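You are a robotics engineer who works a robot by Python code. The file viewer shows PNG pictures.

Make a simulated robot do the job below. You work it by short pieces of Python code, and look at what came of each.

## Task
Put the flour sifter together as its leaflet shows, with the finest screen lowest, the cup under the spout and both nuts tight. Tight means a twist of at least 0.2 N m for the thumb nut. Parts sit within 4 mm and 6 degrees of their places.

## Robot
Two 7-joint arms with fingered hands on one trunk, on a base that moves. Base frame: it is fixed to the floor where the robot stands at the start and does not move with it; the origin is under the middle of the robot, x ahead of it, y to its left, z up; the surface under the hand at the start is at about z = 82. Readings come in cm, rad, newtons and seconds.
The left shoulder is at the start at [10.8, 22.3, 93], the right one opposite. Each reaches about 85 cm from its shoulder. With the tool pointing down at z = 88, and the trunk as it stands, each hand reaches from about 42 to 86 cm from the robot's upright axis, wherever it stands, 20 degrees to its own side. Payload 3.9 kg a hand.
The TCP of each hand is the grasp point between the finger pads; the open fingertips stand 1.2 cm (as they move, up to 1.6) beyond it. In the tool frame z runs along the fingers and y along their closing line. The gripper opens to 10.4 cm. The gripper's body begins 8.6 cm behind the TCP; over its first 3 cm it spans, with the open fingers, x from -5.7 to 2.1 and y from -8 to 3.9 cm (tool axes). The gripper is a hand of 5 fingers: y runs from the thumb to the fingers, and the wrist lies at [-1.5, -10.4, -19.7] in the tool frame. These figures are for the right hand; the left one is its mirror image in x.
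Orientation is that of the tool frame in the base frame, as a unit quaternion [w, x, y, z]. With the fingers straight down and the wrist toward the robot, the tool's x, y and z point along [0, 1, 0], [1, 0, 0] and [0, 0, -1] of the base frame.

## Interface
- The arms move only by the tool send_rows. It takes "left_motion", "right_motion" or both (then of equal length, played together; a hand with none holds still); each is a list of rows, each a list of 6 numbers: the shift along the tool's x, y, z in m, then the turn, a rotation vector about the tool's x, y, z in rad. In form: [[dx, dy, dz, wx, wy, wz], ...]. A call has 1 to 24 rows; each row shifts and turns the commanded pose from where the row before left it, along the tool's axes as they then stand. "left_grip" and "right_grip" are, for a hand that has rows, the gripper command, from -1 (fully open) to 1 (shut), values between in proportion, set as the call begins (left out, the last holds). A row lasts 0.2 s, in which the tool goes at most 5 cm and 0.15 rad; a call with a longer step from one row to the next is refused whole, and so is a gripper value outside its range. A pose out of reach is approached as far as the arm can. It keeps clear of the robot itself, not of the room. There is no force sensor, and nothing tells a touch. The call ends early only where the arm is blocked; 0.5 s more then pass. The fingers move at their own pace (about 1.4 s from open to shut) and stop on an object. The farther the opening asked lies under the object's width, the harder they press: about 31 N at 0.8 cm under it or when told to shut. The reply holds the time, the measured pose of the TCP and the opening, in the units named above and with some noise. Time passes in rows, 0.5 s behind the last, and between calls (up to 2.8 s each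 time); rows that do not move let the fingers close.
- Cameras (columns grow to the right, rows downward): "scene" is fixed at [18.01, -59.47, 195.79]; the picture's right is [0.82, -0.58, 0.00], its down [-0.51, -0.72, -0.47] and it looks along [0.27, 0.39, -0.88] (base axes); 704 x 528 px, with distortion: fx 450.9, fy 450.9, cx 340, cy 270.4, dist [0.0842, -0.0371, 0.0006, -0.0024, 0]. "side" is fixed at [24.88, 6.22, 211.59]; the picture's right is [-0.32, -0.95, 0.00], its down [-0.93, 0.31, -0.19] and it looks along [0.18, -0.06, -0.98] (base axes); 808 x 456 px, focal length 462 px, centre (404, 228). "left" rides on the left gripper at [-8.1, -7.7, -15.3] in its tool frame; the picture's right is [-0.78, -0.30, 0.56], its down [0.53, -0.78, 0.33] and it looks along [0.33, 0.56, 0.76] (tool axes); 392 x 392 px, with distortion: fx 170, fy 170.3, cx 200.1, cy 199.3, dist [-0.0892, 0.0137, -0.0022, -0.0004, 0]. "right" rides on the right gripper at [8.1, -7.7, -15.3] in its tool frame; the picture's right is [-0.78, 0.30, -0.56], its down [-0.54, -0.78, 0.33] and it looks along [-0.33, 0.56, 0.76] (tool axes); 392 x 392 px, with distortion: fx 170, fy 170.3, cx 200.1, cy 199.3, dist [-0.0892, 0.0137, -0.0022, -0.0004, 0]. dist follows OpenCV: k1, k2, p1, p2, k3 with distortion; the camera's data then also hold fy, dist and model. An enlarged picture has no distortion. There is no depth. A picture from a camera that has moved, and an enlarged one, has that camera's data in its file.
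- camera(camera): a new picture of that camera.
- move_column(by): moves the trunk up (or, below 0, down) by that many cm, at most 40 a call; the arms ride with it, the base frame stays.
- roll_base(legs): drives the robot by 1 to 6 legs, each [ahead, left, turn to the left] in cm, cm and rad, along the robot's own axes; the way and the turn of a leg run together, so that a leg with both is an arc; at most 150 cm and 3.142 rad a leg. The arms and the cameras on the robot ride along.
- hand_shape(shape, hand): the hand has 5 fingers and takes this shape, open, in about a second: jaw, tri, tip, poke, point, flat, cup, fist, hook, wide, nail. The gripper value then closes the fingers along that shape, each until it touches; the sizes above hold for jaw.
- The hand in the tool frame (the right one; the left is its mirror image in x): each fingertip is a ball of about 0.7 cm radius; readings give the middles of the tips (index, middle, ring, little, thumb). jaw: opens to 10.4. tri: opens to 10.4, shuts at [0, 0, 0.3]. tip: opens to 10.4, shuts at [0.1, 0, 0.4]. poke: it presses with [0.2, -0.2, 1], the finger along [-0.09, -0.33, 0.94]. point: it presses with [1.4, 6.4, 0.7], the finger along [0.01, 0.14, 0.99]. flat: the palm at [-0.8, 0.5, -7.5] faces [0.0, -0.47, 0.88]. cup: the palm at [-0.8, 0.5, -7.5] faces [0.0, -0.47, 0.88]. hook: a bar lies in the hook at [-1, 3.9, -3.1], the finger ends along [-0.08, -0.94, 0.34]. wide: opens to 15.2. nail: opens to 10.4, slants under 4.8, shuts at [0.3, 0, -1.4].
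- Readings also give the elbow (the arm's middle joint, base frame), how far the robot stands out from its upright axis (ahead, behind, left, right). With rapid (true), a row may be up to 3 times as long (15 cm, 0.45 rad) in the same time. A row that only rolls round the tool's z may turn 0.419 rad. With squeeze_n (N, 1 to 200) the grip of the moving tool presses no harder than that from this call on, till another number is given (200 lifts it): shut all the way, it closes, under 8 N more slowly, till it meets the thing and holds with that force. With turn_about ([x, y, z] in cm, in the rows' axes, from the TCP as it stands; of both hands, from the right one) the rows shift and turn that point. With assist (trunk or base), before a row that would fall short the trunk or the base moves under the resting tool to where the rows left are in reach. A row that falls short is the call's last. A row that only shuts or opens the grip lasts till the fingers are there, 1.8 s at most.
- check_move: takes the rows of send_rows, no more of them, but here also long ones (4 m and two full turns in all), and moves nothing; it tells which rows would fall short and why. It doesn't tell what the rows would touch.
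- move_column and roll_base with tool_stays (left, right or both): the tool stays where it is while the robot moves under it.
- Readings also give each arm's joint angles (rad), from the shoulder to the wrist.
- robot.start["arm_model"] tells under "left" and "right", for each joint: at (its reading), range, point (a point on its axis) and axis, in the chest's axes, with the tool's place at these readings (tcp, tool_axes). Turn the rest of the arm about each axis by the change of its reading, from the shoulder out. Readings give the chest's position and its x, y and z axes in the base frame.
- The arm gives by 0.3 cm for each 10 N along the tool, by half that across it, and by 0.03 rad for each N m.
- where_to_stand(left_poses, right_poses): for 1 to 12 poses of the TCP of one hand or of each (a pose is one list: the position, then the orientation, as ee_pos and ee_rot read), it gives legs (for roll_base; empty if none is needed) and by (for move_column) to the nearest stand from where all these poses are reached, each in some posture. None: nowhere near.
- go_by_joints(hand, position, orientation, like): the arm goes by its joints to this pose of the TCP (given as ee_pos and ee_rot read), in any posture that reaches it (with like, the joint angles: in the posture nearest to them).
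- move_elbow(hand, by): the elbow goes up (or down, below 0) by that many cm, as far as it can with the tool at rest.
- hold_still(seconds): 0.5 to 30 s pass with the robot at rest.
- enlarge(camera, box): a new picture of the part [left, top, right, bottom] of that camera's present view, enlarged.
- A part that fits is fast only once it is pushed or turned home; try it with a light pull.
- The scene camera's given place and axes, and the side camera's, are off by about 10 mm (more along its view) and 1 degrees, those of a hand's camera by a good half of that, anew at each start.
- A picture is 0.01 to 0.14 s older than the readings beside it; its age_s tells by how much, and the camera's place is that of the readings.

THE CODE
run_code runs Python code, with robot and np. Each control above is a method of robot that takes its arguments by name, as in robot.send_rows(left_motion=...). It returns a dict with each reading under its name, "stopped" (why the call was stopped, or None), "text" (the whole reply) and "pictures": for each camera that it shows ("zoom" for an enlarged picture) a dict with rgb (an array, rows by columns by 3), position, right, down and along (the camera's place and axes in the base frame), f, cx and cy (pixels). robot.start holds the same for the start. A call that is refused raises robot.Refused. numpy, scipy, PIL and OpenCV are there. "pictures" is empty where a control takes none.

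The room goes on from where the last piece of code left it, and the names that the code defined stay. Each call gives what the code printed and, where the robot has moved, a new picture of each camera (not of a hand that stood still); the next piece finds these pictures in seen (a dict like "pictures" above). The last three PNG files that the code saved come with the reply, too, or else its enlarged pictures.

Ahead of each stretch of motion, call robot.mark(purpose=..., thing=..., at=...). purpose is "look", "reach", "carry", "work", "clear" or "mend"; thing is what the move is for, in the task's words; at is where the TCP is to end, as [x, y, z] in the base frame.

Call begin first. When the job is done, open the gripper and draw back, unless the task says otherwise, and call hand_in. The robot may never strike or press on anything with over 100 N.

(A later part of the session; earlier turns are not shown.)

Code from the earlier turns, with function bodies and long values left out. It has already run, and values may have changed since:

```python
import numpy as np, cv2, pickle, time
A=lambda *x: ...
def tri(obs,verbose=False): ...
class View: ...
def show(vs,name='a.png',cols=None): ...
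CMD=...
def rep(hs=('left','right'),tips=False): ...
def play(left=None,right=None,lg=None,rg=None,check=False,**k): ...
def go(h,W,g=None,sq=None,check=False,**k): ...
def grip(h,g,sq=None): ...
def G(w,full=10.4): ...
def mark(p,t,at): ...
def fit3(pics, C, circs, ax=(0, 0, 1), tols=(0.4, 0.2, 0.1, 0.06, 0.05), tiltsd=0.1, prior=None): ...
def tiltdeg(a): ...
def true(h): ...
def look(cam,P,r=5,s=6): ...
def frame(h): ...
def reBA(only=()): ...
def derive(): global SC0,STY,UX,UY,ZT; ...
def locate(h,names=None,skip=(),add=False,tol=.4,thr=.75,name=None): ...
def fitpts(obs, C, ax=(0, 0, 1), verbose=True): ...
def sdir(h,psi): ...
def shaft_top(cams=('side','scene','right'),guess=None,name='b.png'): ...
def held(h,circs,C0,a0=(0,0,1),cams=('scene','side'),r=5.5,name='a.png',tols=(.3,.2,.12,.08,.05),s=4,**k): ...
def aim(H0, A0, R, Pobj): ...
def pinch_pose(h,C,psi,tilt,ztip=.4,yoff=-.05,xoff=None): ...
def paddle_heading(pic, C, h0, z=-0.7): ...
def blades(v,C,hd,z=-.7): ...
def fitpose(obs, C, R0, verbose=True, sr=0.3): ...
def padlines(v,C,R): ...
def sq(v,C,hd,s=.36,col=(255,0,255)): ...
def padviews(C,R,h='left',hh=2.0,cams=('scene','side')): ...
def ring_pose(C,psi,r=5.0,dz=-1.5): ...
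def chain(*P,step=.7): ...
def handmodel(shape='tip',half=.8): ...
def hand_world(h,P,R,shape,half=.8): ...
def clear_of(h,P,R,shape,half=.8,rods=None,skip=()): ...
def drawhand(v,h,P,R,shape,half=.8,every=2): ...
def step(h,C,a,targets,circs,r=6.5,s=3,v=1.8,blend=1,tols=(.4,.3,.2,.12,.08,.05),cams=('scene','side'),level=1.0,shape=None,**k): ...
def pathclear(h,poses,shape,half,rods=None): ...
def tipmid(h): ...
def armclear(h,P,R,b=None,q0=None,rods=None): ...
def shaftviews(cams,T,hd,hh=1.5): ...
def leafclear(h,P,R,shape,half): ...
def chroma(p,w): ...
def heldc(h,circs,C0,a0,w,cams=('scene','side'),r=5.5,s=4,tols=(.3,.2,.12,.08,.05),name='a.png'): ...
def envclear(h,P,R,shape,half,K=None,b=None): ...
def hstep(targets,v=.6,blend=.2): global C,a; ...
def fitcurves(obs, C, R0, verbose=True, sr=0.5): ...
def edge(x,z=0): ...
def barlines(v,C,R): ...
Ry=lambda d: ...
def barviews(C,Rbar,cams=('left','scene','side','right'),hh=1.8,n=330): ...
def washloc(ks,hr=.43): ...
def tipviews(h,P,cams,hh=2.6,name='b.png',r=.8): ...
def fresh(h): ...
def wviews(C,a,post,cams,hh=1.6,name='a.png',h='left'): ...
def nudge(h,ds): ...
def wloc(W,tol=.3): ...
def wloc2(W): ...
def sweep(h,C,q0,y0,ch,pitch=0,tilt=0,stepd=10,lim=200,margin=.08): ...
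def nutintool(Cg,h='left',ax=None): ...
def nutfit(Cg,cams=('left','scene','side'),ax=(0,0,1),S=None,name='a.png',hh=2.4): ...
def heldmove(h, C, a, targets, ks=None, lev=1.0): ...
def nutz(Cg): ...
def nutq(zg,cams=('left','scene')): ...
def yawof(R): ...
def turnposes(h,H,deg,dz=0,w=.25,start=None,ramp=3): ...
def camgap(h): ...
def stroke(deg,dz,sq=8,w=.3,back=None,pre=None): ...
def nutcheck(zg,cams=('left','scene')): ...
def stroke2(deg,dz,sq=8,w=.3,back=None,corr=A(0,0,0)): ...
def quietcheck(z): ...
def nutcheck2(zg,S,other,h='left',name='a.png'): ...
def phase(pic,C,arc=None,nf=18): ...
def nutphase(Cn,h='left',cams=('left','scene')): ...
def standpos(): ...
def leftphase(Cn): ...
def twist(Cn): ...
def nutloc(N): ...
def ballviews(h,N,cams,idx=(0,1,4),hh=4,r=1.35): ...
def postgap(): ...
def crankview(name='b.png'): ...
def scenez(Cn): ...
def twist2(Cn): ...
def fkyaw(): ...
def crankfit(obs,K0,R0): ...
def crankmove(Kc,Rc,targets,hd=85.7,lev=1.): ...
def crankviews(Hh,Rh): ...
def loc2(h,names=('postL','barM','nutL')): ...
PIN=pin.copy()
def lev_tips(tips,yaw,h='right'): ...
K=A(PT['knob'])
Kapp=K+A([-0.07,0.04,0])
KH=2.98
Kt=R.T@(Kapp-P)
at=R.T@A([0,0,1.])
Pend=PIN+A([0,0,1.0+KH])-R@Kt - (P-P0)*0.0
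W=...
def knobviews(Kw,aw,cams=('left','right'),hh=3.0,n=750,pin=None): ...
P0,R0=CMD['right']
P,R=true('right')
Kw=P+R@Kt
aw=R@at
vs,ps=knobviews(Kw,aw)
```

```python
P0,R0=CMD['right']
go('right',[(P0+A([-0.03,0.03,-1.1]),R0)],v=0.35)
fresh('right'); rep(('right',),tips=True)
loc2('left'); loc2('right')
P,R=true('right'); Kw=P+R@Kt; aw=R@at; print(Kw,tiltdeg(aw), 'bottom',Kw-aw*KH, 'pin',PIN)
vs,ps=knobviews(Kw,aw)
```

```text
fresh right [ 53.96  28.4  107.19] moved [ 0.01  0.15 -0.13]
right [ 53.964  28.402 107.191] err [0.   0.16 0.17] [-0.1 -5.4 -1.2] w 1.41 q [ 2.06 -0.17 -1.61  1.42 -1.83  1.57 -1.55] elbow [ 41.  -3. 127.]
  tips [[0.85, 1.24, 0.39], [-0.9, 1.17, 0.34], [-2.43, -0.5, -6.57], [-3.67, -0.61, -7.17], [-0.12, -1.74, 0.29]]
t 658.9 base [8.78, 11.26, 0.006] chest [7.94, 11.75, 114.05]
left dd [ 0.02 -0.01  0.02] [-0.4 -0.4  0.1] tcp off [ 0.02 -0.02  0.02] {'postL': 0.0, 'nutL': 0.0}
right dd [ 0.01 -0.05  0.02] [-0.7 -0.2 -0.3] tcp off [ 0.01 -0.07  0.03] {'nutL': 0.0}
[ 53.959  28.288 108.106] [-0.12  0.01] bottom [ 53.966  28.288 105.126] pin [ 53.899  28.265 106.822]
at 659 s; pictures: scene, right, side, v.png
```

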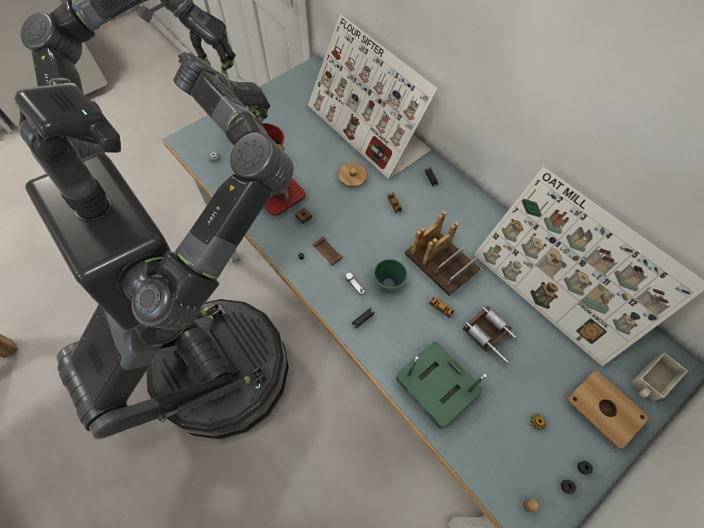

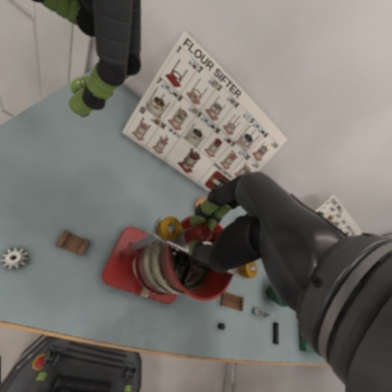

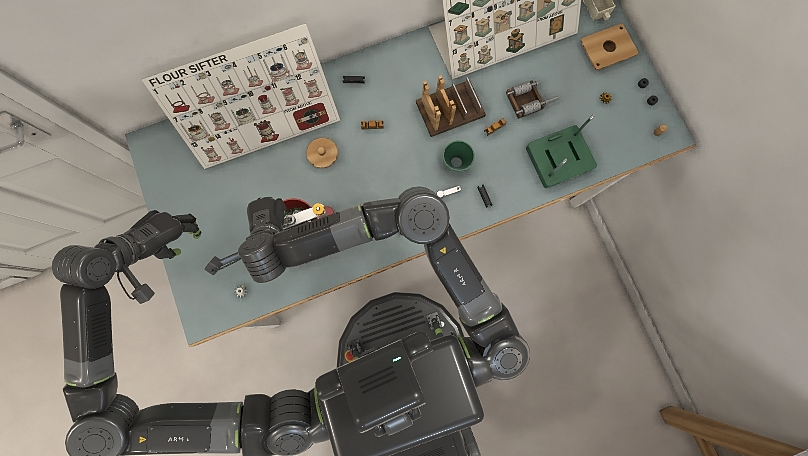

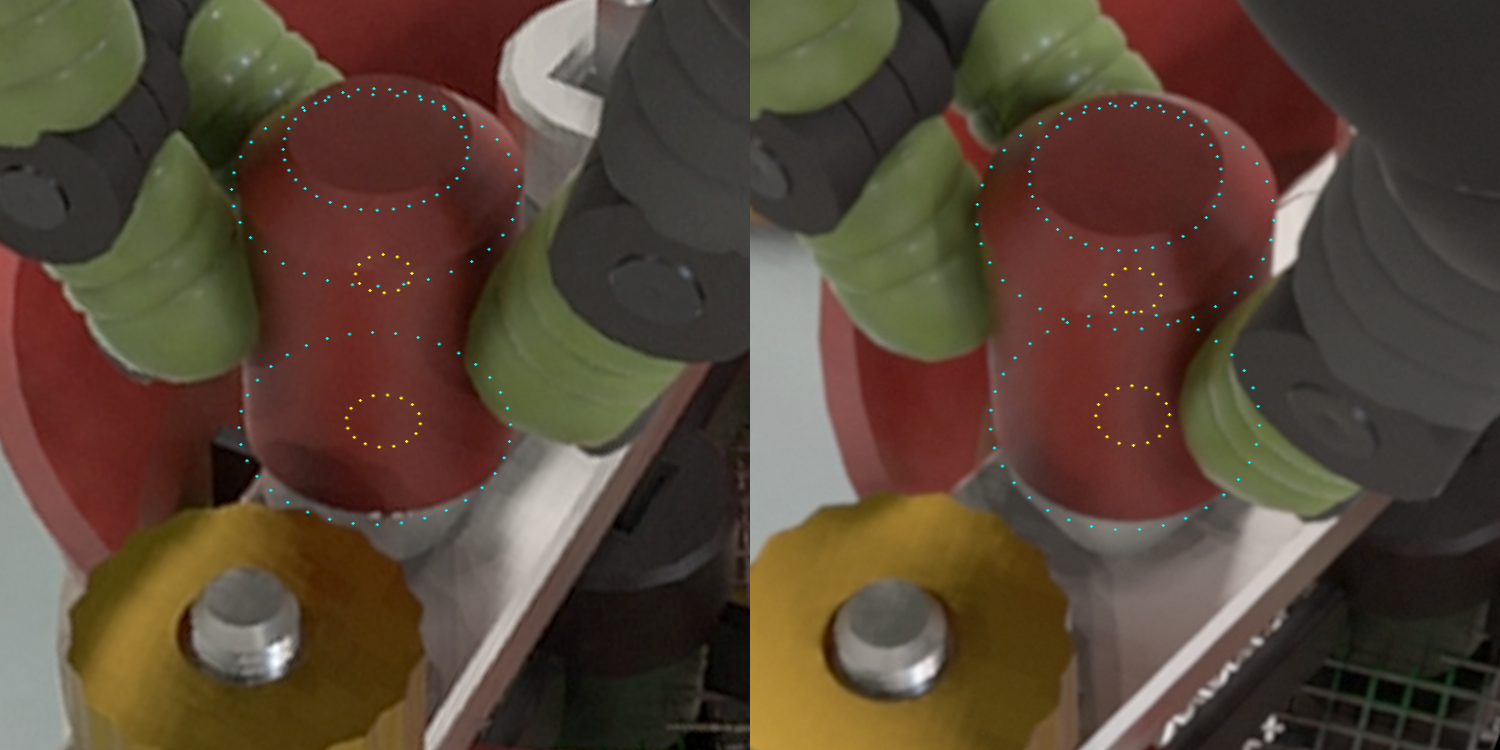

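```python
kt=tri([vs[0].obs((379,134)),vs[1].obs((382,163))],verbose=True)
for i,p in enumerate(ps): print(p['cam'],p['p0'])
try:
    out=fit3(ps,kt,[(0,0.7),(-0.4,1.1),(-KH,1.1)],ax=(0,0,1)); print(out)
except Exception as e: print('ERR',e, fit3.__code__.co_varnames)
vs2,ps2=knobviews(kt,A([0,0,1.]))
```

```text
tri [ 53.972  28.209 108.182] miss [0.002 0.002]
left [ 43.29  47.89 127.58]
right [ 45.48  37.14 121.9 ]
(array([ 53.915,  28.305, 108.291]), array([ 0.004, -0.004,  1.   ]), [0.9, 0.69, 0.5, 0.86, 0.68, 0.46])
at 659 s; pictures: v.png
```

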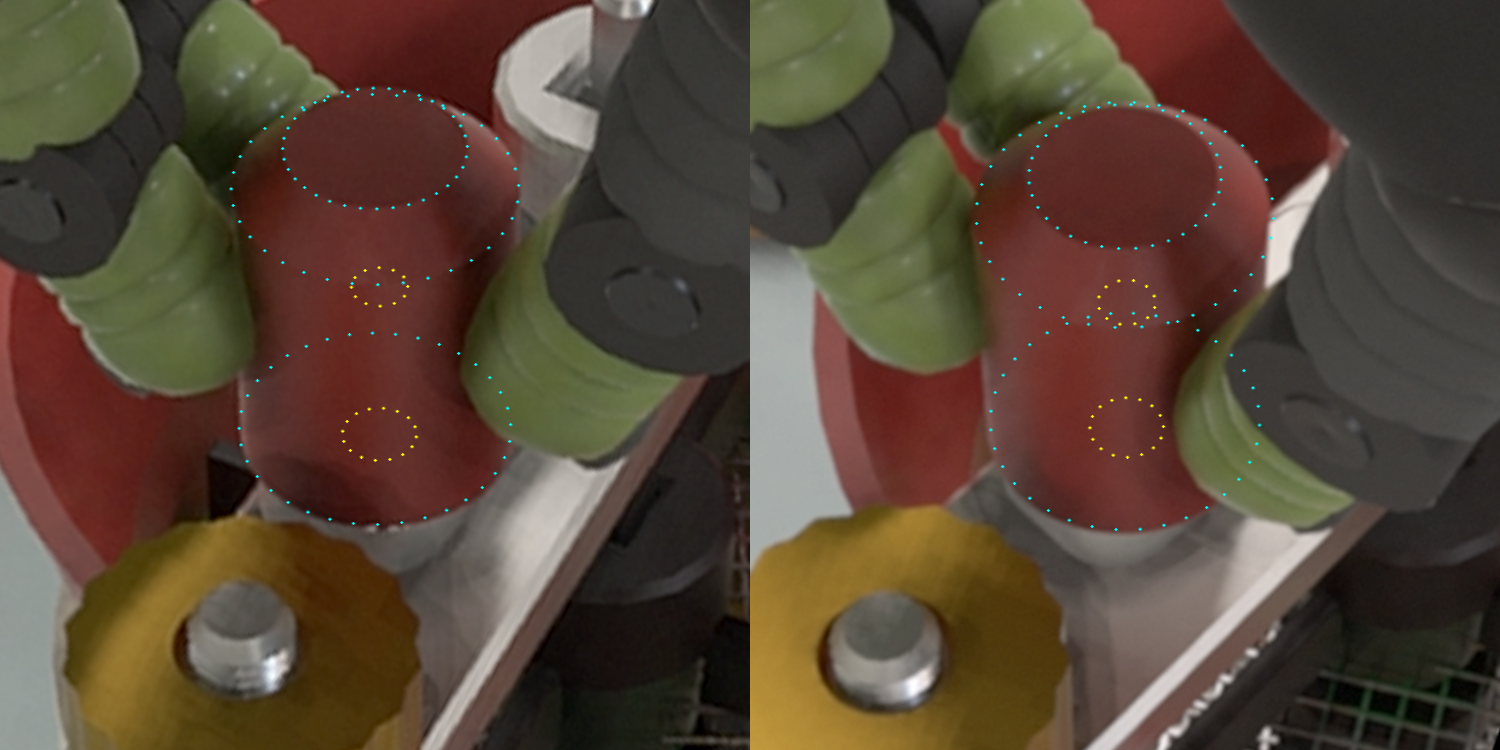

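```python
mark('work','red knob',CMD['right'][0]-A([0,0,0.3]))
P0,R0=CMD['right']
go('right',[(P0+A([0,-0.03,-0.35]),R0)],v=0.2)
fresh('right'); rep(('right',),tips=True)
loc2('left'); loc2('right')
P,R=true('right'); Kw=P+R@Kt; aw=R@at; print(Kw,tiltdeg(aw), 'bottom',Kw-aw*KH)
vs,ps=knobviews(kt,A([0,0,1.]))
print(fit3(ps,kt,[(0,0.7),(-0.4,1.1),(-KH,1.1)],ax=(0,0,1)))
```

```text
fresh right [ 54.01  28.29 107.24] moved [ 0.06 -0.1   0.06]
right [ 54.006  28.294 107.243] err [0.04 0.08 0.57] [ 0.2 -7.1 -1.5] w 1.44 q [ 2.06 -0.17 -1.61  1.43 -1.84  1.57 -1.55] elbow [ 41.  -3. 127.]
  tips [[0.85, 1.24, 0.39], [-0.9, 1.17, 0.34], [-2.43, -0.5, -6.57], [-3.67, -0.61, -7.17], [-0.08, -1.55, 0.36]]
t 659.8 base [8.79, 11.26, 0.006] chest [7.9, 11.82, 114.04]
left dd [ 0.01 -0.    0.01] [-0.1 -0.2  0.1] tcp off [ 0.02 -0.    0.01] {'postL': 0.0, 'nutL': 0.0}
right dd [-0.06  0.05 -0.05] [0.8 0.9 0.1] tcp off [-0.07  0.06 -0.06] {'nutL': 0.0}
[ 53.92   28.309 108.065] [-0.15 -0.1 ] bottom [ 53.928  28.314 105.085]
(array([ 53.939,  28.267, 108.254]), array([ 0.004, -0.006,  1.   ]), [0.93, 0.71, 0.44, 0.84, 0.66, 0.46])
at 660 s; pictures: scene, side, v.png
```

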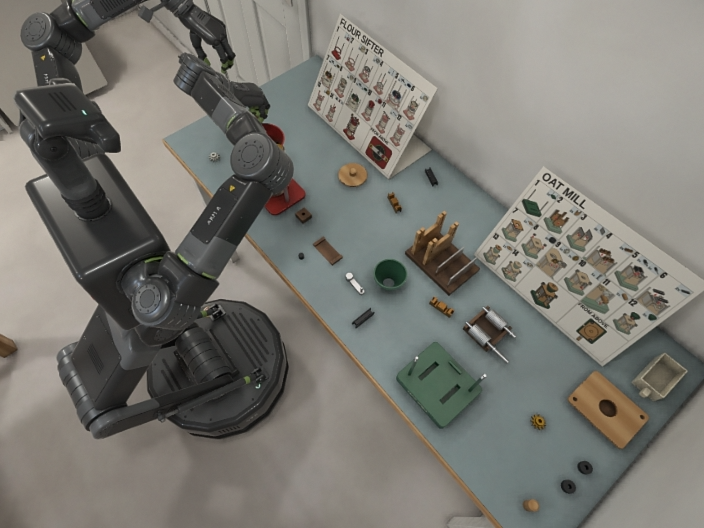

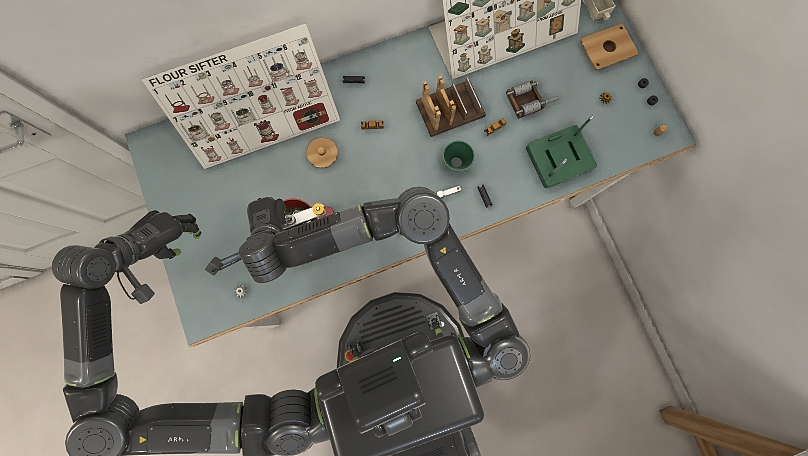

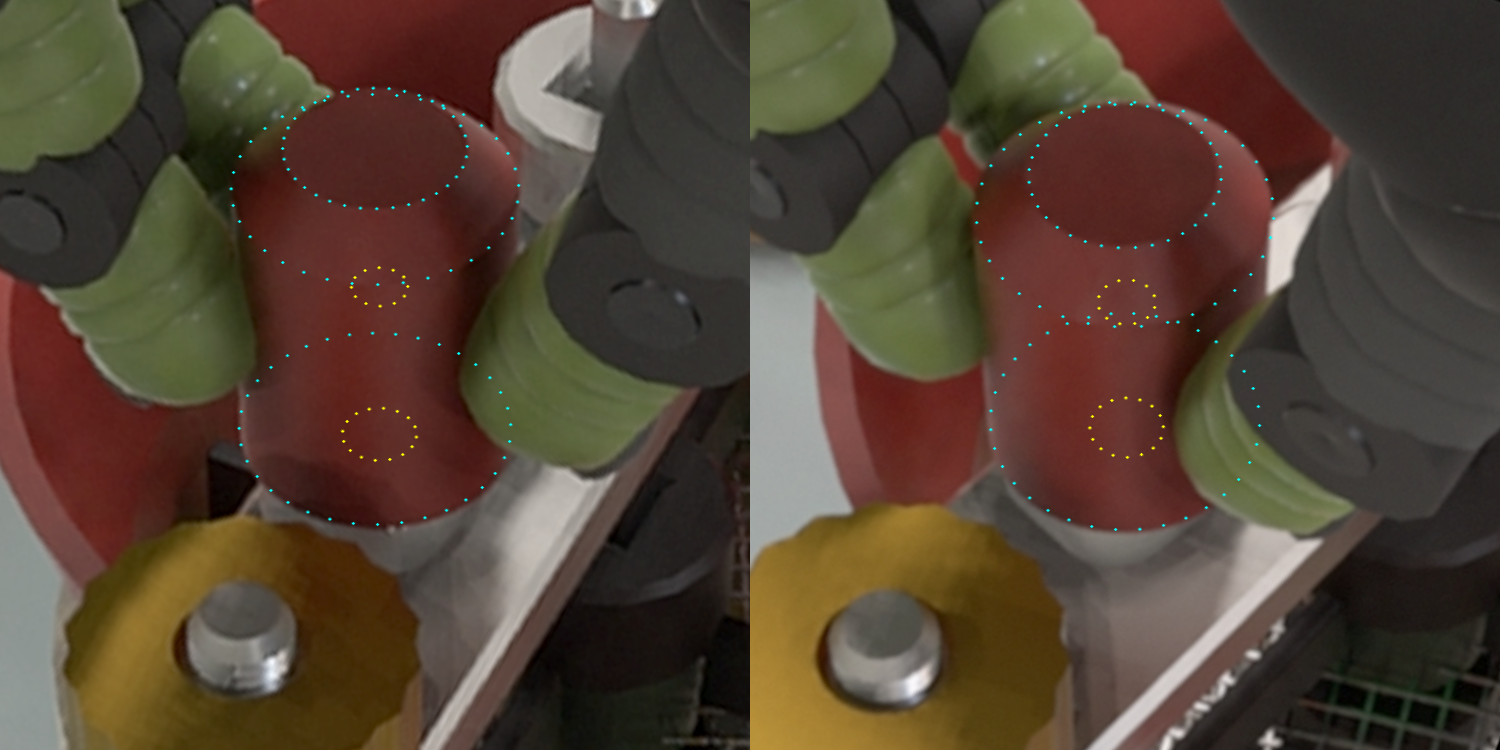

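```python
P0,R0=CMD['right']
go('right',[(P0+A([0,0,0.72]),R0)],v=0.3)
fresh('right'); rep(('right',),tips=True)
loc2('left'); loc2('right')
P,R=true('right'); print(P)
vs,ps=knobviews(kt,A([0,0,1.]))
print(fit3(ps,kt+A([0,0,0.1]),[(0,0.7),(-0.4,1.1),(-KH,1.1)],ax=(0,0,1)))
```

```text
fresh right [ 54.01  28.27 107.43] moved [-0.   -0.12  0.04]
right [ 54.005  28.269 107.43 ] err [0.04 0.06 0.04] [-2.2 -4.3 -1.5] w 1.38 q [ 2.07 -0.17 -1.6   1.42 -1.83  1.57 -1.55] elbow [ 41.  -3. 127.]
  tips [[0.85, 1.24, 0.39], [-0.9, 1.17, 0.34], [-2.43, -0.5, -6.57], [-3.67, -0.61, -7.17], [-0.08, -1.71, 0.26]]
t 661.1 base [8.78, 11.26, 0.006] chest [8.05, 11.74, 114.13]
left dd [ 0.02 -0.    0.01] [-0.2 -0.3  0.2] tcp off [ 0.02 -0.    0.01] {'postL': 0.0, 'nutL': 0.0}
right dd [-0.06  0.05 -0.05] [0.8 1.  0. ] tcp off [-0.08  0.06 -0.06] {'nutL': 0.0}
[ 53.93   28.332 107.367]
(array([ 53.93 ,  28.223, 108.309]), array([ 0.002, -0.016,  1.   ]), [0.83, 0.74, 0.53, 0.86, 0.64, 0.5])
at 661 s; pictures: scene, side, v.png
```

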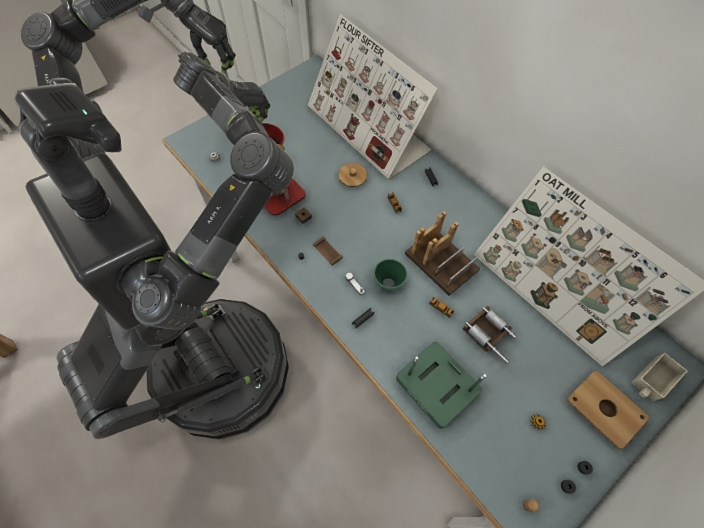

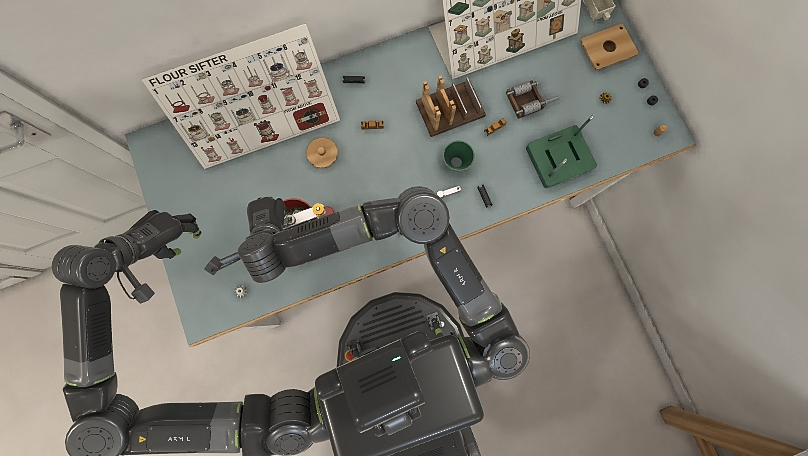

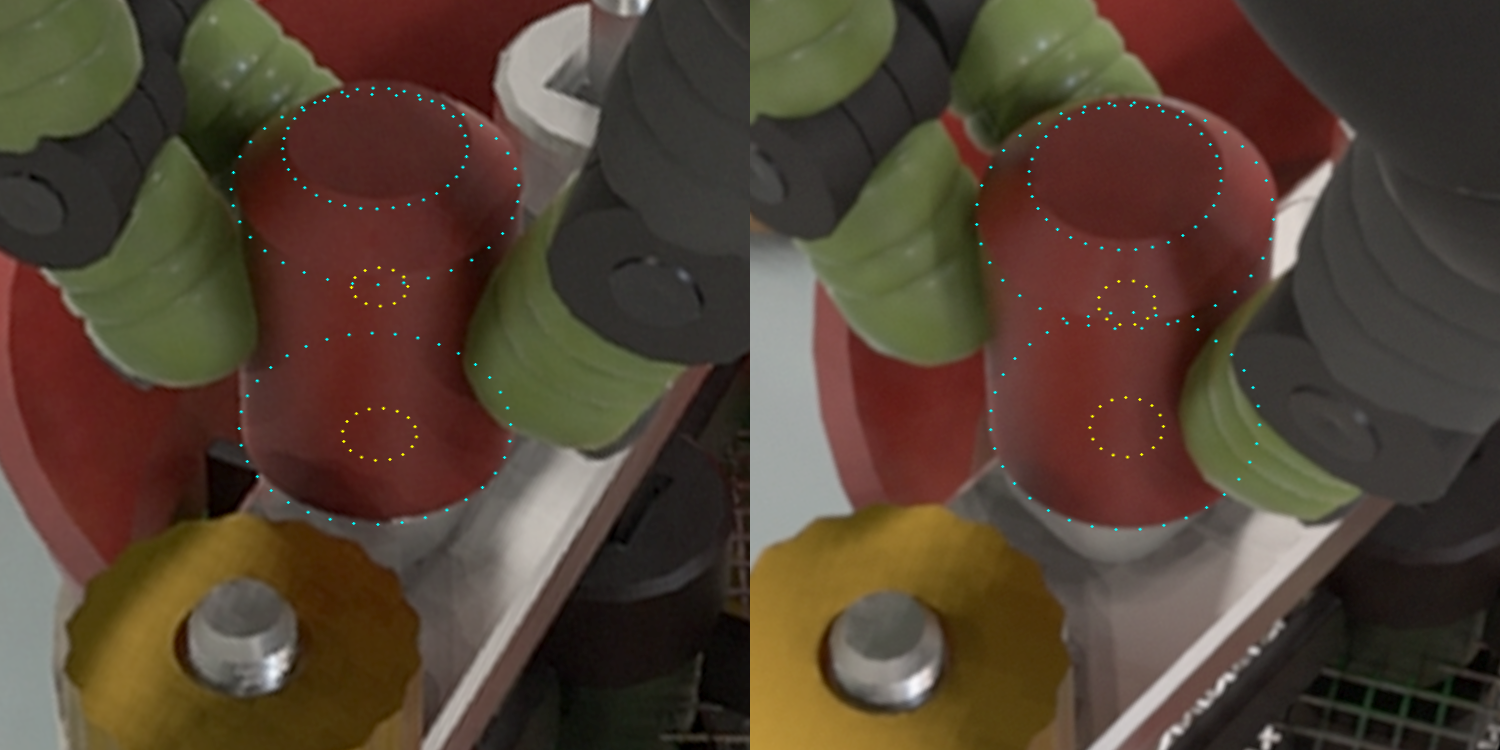

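```python
C0=A([53.73,24.35]); K0=A([53.93,28.25]); r0=np.linalg.norm(K0-C0); h0=np.degrees(np.arctan2(*(K0-C0)[::-1])); print(r0,h0)
Pc0,Rc0=CMD['right']; Pc0=Pc0.copy()
def arcpose(h):
    r=r0+(3.97-r0)*min(1,(h-h0)/45)
    k=C0+r*A([np.cos(np.radians(h)),np.sin(np.radians(h))])
    return (Pc0+A([*(k-K0),0]),Rc0)
allp=[arcpose(h) for h in np.linspace(h0,272.8,20)[1:]]
play(right=allp,check=True)
mark('work','crank',allp[-1][0])
hs=h0+np.cumsum([3,6,8,9,9,9,9,8,6,3])
print(hs)
play(right=[arcpose(h) for h in hs],rg=1.0,squeeze_n=6)
fresh('right'); rep(('right',),tips=True)
loc2('left'); loc2('right')
h=hs[-1]; kk=A([*(C0+3.97*A([np.cos(np.radians(h)),np.sin(np.radians(h))])),108.28])
vs,ps=knobviews(kk,A([0,0,1.]),hh=5)
print(kk,fit3(ps,kk,[(0,0.7),(-0.4,1.1),(-KH,1.1)],ax=(0,0,1)))
```

```text
3.9051248379533257 87.06432655357878
[ 90.064  96.064 104.064 113.064 122.064 131.064 140.064 148.064 154.064 157.064]
fresh right [ 50.09  26.08 107.4 ] moved [ 0.14  0.03 -0.04]
right [ 50.093  26.083 107.404] err [-0.01  0.22  0.02] [-0.1 -4.6  1.3] w 1.23 q [ 2.09 -0.1  -1.58  1.63 -1.8   1.63 -1.43] elbow [ 41.  -6. 128.]
  tips [[0.89, 1.17, 0.38], [-0.89, 1.34, 0.35], [-2.43, -0.5, -6.57], [-3.67, -0.61, -7.17], [0.03, -1.69, 0.28]]
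t 663.4 base [8.78, 11.26, 0.006] chest [8.02, 11.74, 114.13]
left dd [ 0.01 -0.01  0.01] [-0.3 -0.2 -0. ] tcp off [ 0.01 -0.02  0.02] {'postL': 0.0, 'nutL': 0.0}
right dd [-0.07 -0.06 -0.03] [-0.5  1.  -0.7] tcp off [-0.09 -0.07 -0.04] {'postL': 0.01, 'nutL': 0.01}
[ 50.074  25.897 108.28 ] (array([ 49.948,  25.769, 108.261]), array([-0.041, -0.063,  0.997]), [0.9, 0.71, 0.54, 0.83, 0.64, 0.47])
at 663 s; pictures: scene, right, side, v.png
```

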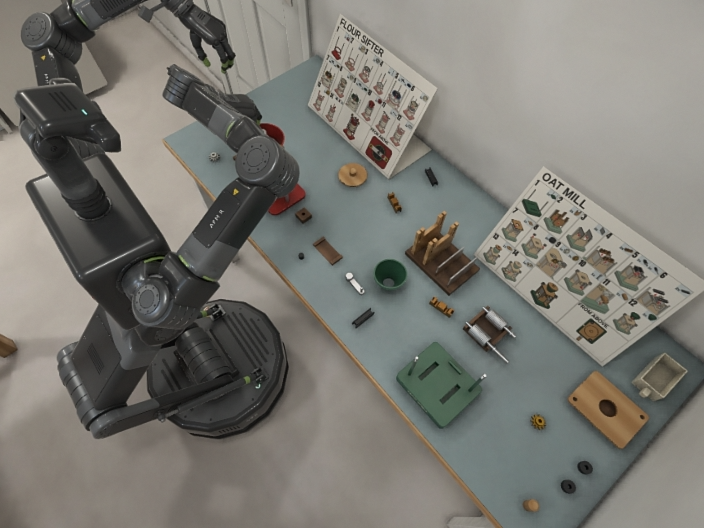

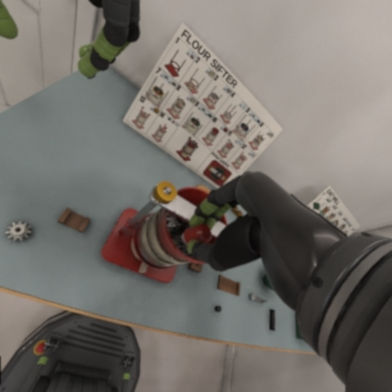

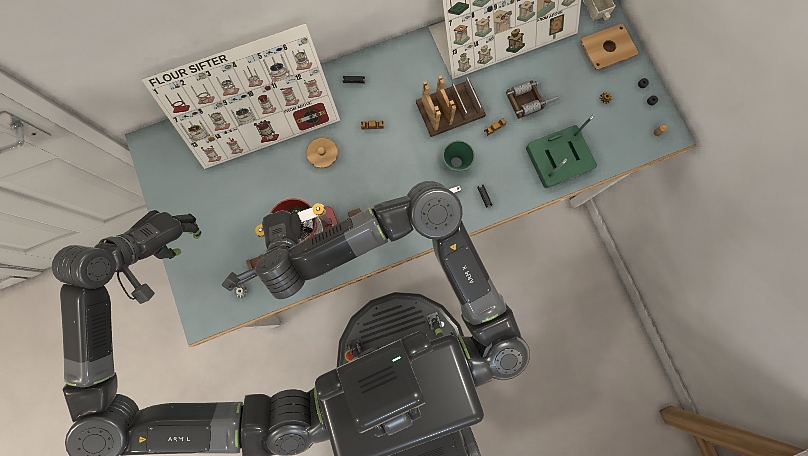

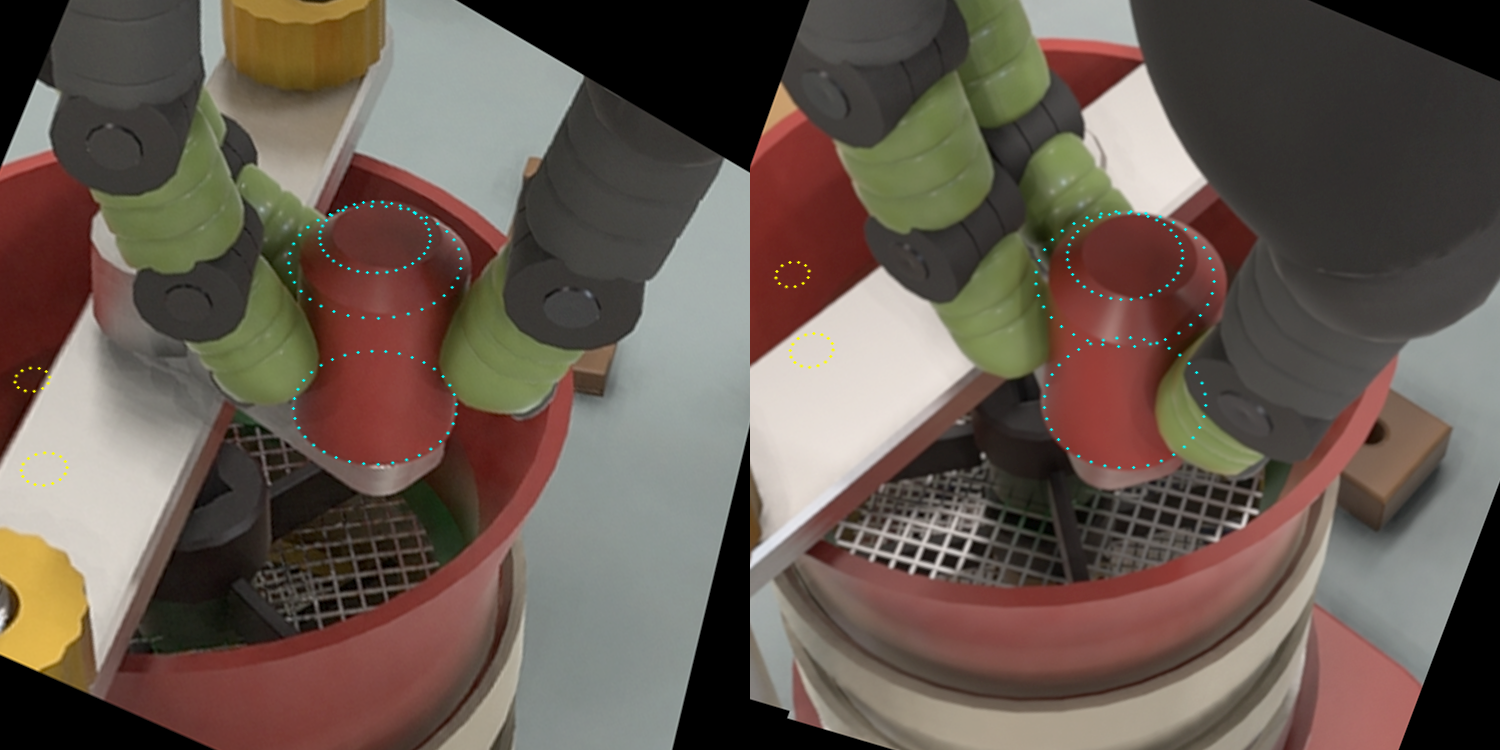

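```python
st=A([3,6,8,9,9,9,9,9,9,9,9,9,8,6,3.]); st*= (272.8-hs[-1])/st.sum()
hs2=hs[-1]+np.cumsum(st); print(hs2)
play(right=[(arcpose(h)[0]+A([0,0,0.04]),Rc0) for h in hs2])
fresh('right'); rep(('right',),tips=True)
loc2('left'); loc2('right')
h=hs2[-1]; kk=A([*(C0+3.97*A([np.cos(np.radians(h)),np.sin(np.radians(h))])),108.28])
vs,ps=knobviews(kk,A([0,0,1.]),hh=5,pin=A([kk[0],kk[1],106.82]))
print(kk,fit3(ps,kk,[(0,0.7),(-0.4,1.1),(-KH,1.1)],ax=(0,0,1)))
```

```text
[160.084 166.122 174.173 183.231 192.288 201.346 210.403 219.461 228.519 237.576 246.634 255.691 263.742 269.781 272.8  ]
fresh right [ 53.85  19.98 107.57] moved [-0.1  -0.03  0.03]
right [ 53.846  19.978 107.57 ] err [-0.11 -0.37  0.14] [-8.3 -3.8 -2.8] w 1.24 q [ 2.08  0.07 -1.61  1.69 -1.83  1.58 -1.53] elbow [ 42. -11. 128.]
  tips [[0.79, 1.03, 0.32], [-0.88, 0.8, 0.23], [-2.43, -0.5, -6.57], [-3.67, -0.61, -7.17], [-0.51, -1.73, 0.3]]
t 666.9 base [8.78, 11.25, 0.006] chest [7.9, 11.56, 114.19]
left dd [-0.02 -0.02  0.01] [-0.3  0.2 -0.4] tcp off [-0.02 -0.03  0.  ] {'postL': 0.0, 'nutL': 0.0}
right dd [ 0.01 -0.01  0.  ] [ 0.  -0.  -0.1] tcp off [ 0.01 -0.01  0.  ] {'postL': 0.01, 'nutL': 0.01}
[ 53.924  20.385 108.28 ] (array([ 53.479,  20.51 , 108.377]), array([0.087, 0.014, 0.996]), [0.9, 0.77, 0.54, 0.83, 0.92, 0.61])
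at 667 s; pictures: scene, right, side, v.png
```

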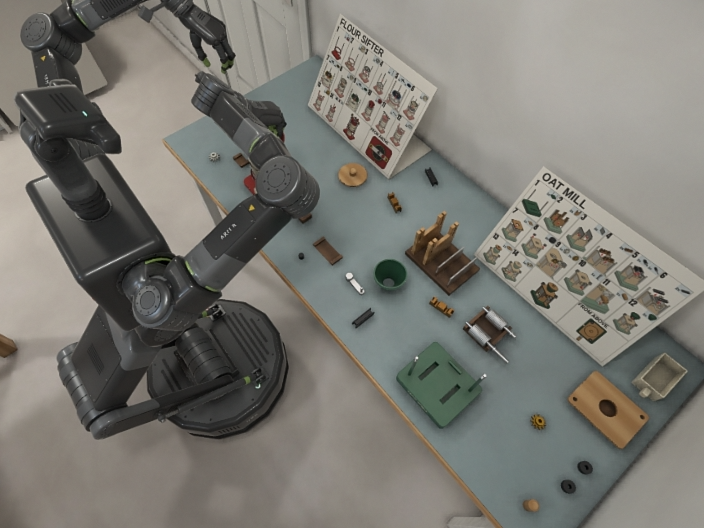

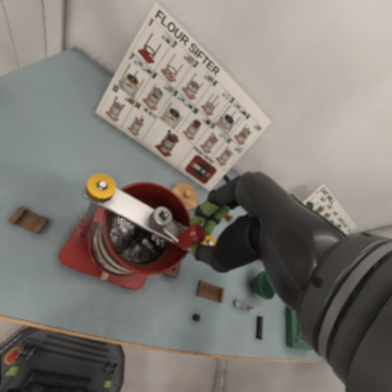

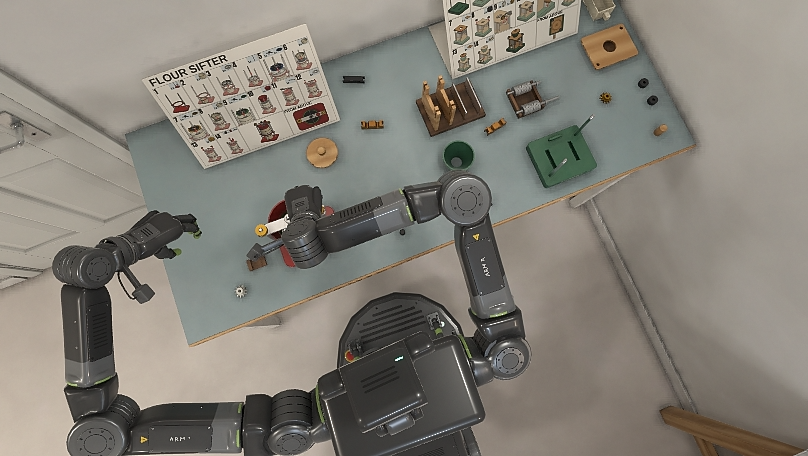

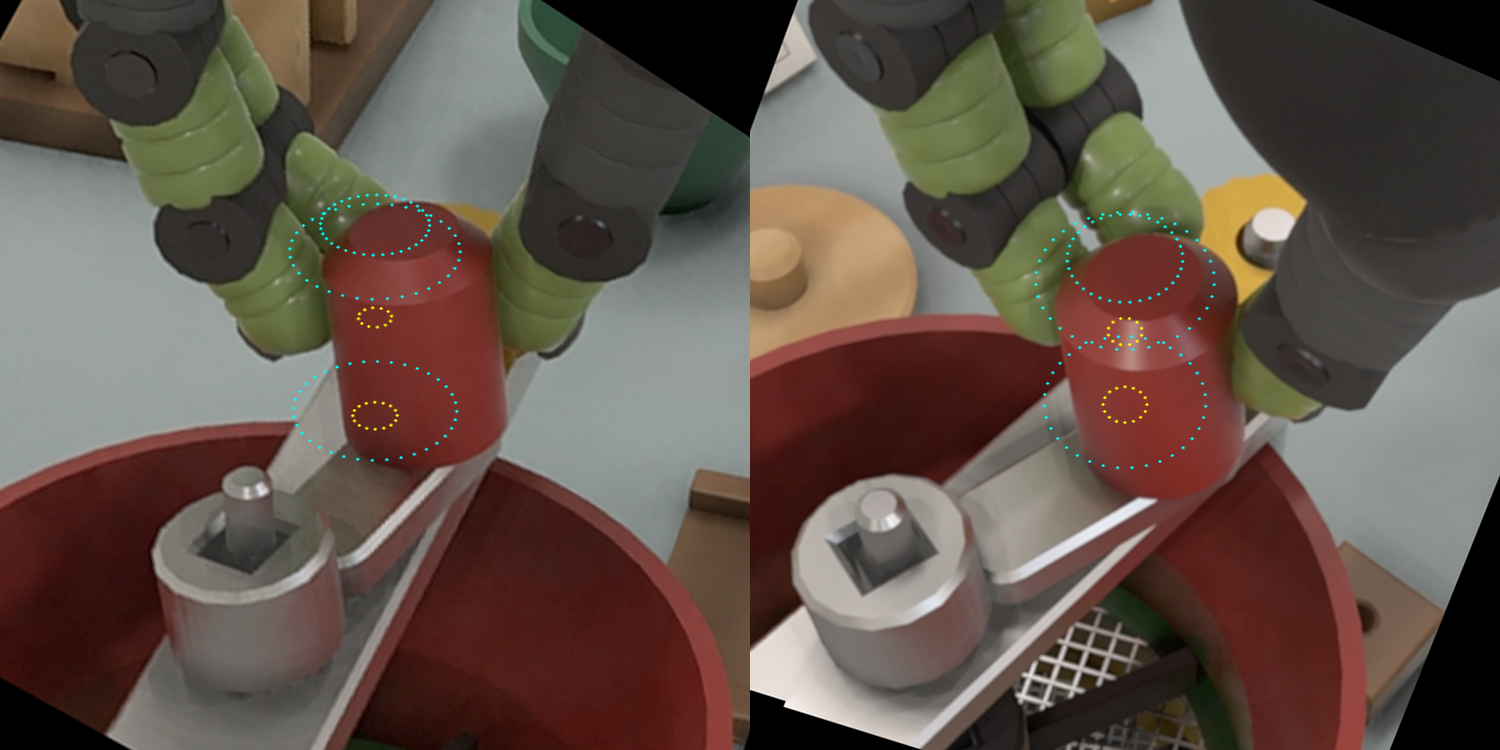

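```python
grip('right',G(3.8))
fresh('right'); rep(('right',),tips=True)
loc2('left'); loc2('right')
k1=A([53.3,20.45,108.22])
vs,ps=knobviews(k1,A([0,0,1.]),hh=5,pin=A([kk[0],kk[1],106.82]))
out=fit3(ps,k1,[(0,0.7),(-0.4,1.1),(-KH,1.1)],ax=(0,0,1)); print(out, out[0]-out[1]*KH)
print(true('right')[0], tiltdeg(out[1]))
```

```text
fresh right [ 54.05  20.34 107.39] moved [ 0.18 -0.14 -0.08]
right [ 54.05   20.344 107.385] err [ 0.09 -0.   -0.04] [-0.7 -6.4 -2.2] w 3.96 q [ 2.07  0.07 -1.61  1.7  -1.84  1.58 -1.52] elbow [ 42. -11. 127.]
  tips [[0.75, 2.6, 0.43], [-0.79, 2.6, 0.36], [-2.56, -0.54, -5.58], [-3.72, -0.75, -6.28], [-0.01, -2.65, 0.24]]
t 668.7 base [8.78, 11.26, 0.006] chest [7.83, 11.59, 114.1]
left dd [ 0.11 -0.02  0.07] [-1.1 -2.   0.9] tcp off [ 0.14 -0.03  0.1 ] {'postL': 0.01, 'nutL': 0.01}
right dd [-0.08  0.04 -0.03] [0.6 1.1 0.3] tcp off [-0.09  0.05 -0.04] {'postL': 0.01, 'nutL': 0.01}
(array([ 53.175,  20.578, 108.25 ]), array([ 0.011, -0.008,  1.   ]), [0.64, 0.67, 0.59, 0.74, 0.79, 0.52]) [ 53.143  20.6   105.271]
[ 53.96   20.397 107.342] [ 0.61 -0.43]
at 669 s; pictures: scene, right, side, v.png
```

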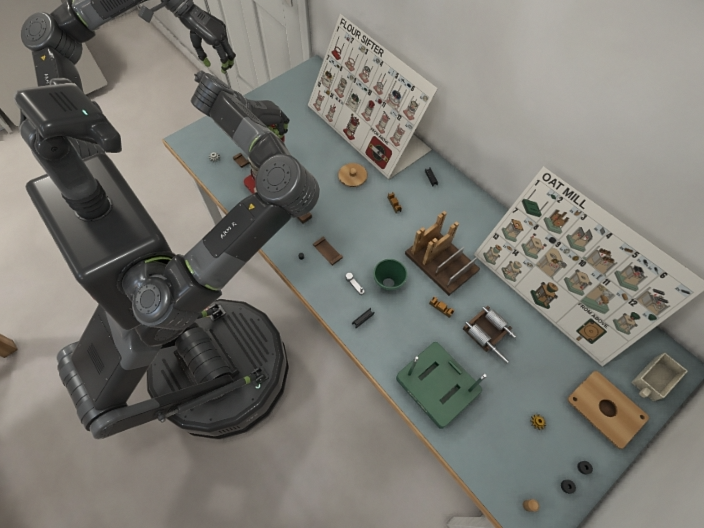

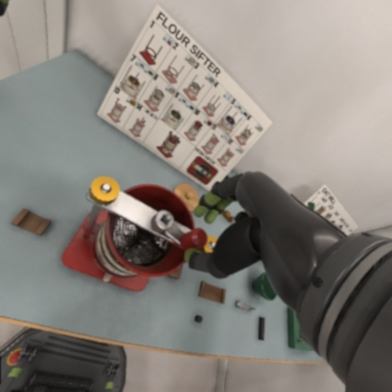

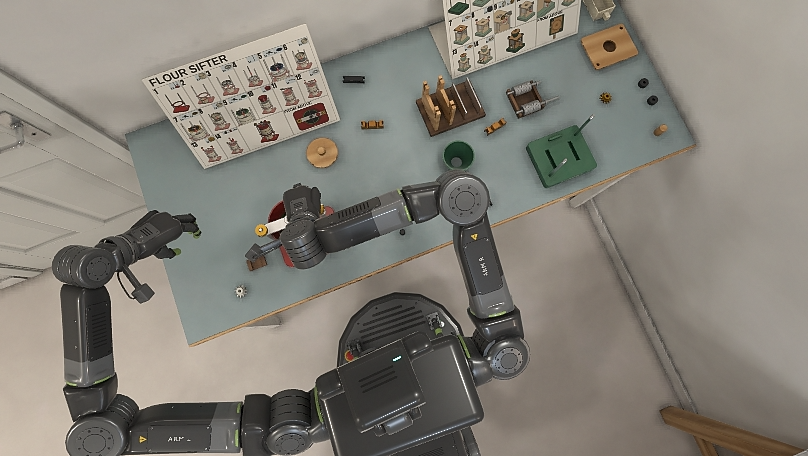

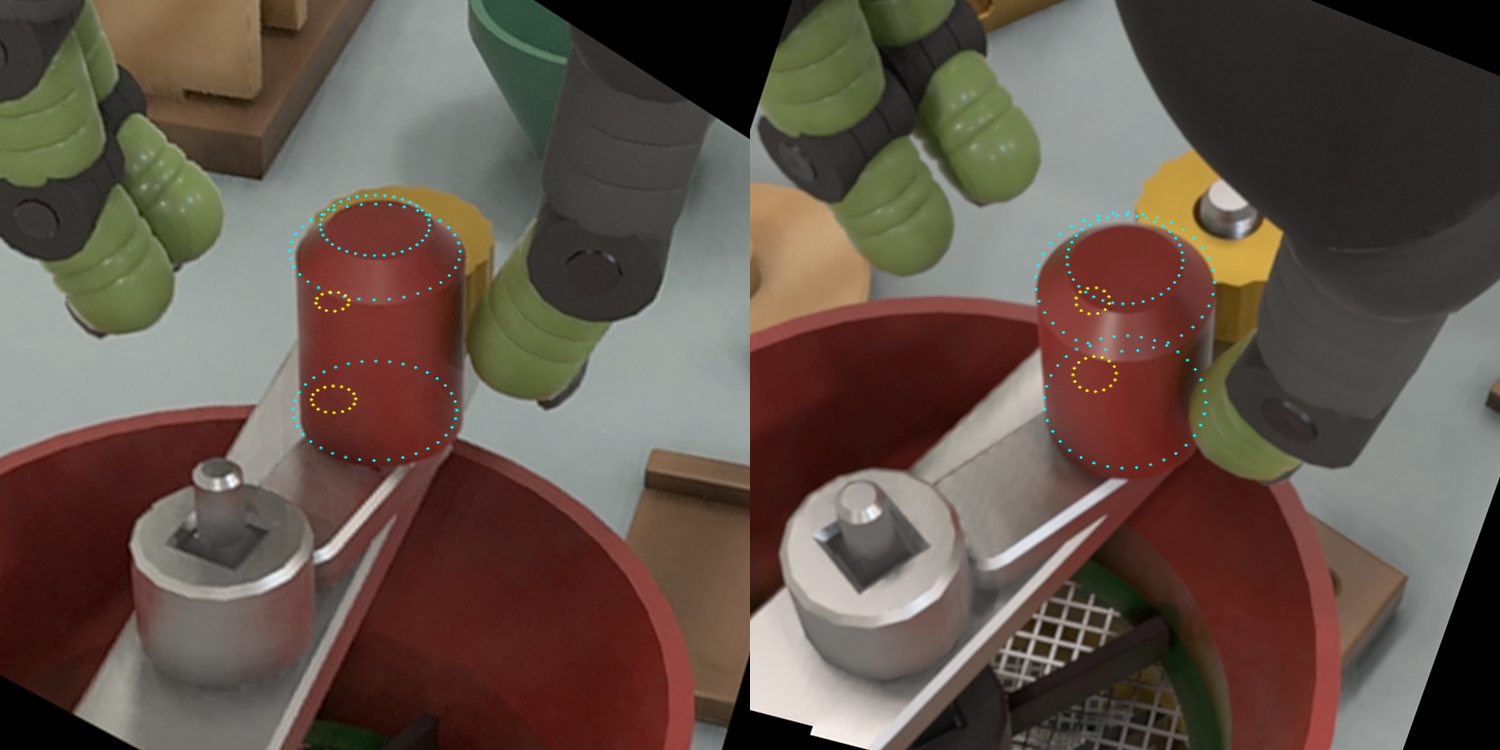

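```python
hub=fit3(ps,A([53.7,24.4,106.06]),[(0,1.0),(-0.08,1.08)],ax=(0,0,1)); print(hub)
tp=tri([vs[0].obs((217,470)),vs[1].obs((108,494))],verbose=True)
Kn=out[0]; H=hub[0]
print('heading',np.degrees(np.arctan2(Kn[1]-H[1],Kn[0]-H[0])),np.linalg.norm((Kn-H)[:2]))
```

```text
(array([ 53.757,  24.566, 106.158]), array([-0.017,  0.01 ,  1.   ]), [0.8, 0.8, 0.83, 0.77])
tri [ 53.818  24.51  107.109] miss [0.019 0.019]
heading -98.30530177004209 4.029865001764269
at 669 s; pictures: none, as the robot has not moved
```

```python
P0,R0=CMD['right']
mark('work','crank',P0+A([0.95,0.1,0]))
go('right',[(P0+A([0.95,0.1,0.0]),R0)],v=0.3)
fresh('right'); rep(('right',),tips=True)
loc2('left'); loc2('right')
k1=A([53.95,20.5,108.22])
vs,ps=knobviews(k1,A([0,0,1.]),hh=5,pin=A([kk[0],kk[1],106.82]))
out=fit3(ps,k1,[(0,0.7),(-0.4,1.1),(-KH,1.1)],ax=(0,0,1)); print(out, out[0]-out[1]*KH,tiltdeg(out[1]))
hub=fit3(ps,A([53.75,24.5,106.06]),[(0,1.0),(-0.08,1.08)],ax=(0,0,1)); print(hub)
Kn=out[0]-out[1]*KH; H=hub[0]-hub[1]*0.85
print('heading',np.degrees(np.arctan2(Kn[1]-H[1],Kn[0]-H[0])),np.linalg.norm((Kn-H)[:2]))
```

```text
fresh right [ 54.93  20.63 107.51] moved [-0.03  0.16 -0.07]
right [ 54.929  20.63  107.511] err [0.02 0.18 0.08] [-2.5 -4.1 -2. ] w 3.97 q [ 2.07  0.06 -1.61  1.66 -1.84  1.57 -1.55] elbow [ 42. -11. 128.]
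  tips [[0.75, 2.6, 0.43], [-0.79, 2.6, 0.36], [-2.57, -0.67, -5.47], [-3.65, -0.84, -6.18], [-0.01, -2.65, 0.24]]
t 670.3 base [8.78, 11.26, 0.006] chest [7.82, 11.59, 114.1]
left dd [ 0.11 -0.02  0.07] [-1.1 -1.9  0.9] tcp off [ 0.14 -0.03  0.09] {'postL': 0.01, 'nutL': 0.01}
right dd [-0.06 -0.06 -0.03] [-0.6  0.9 -0.2] tcp off [-0.07 -0.07 -0.03] {'postL': 0.01, 'nutL': 0.01}
(array([ 54.   ,  20.359, 108.206]), array([ 0.021, -0.005,  1.   ]), [0.59, 0.64, 0.54, 0.8, 0.81, 0.49]) [ 53.938  20.375 105.226] [ 1.2 -0.3]
(array([ 53.867,  24.424, 106.148]), array([-0.017,  0.037,  0.999]), [0.77, 0.62, 0.78, 0.72])
heading -89.19377089447136 4.018091216456886
at 670 s; pictures: scene, right, side, v.png
```

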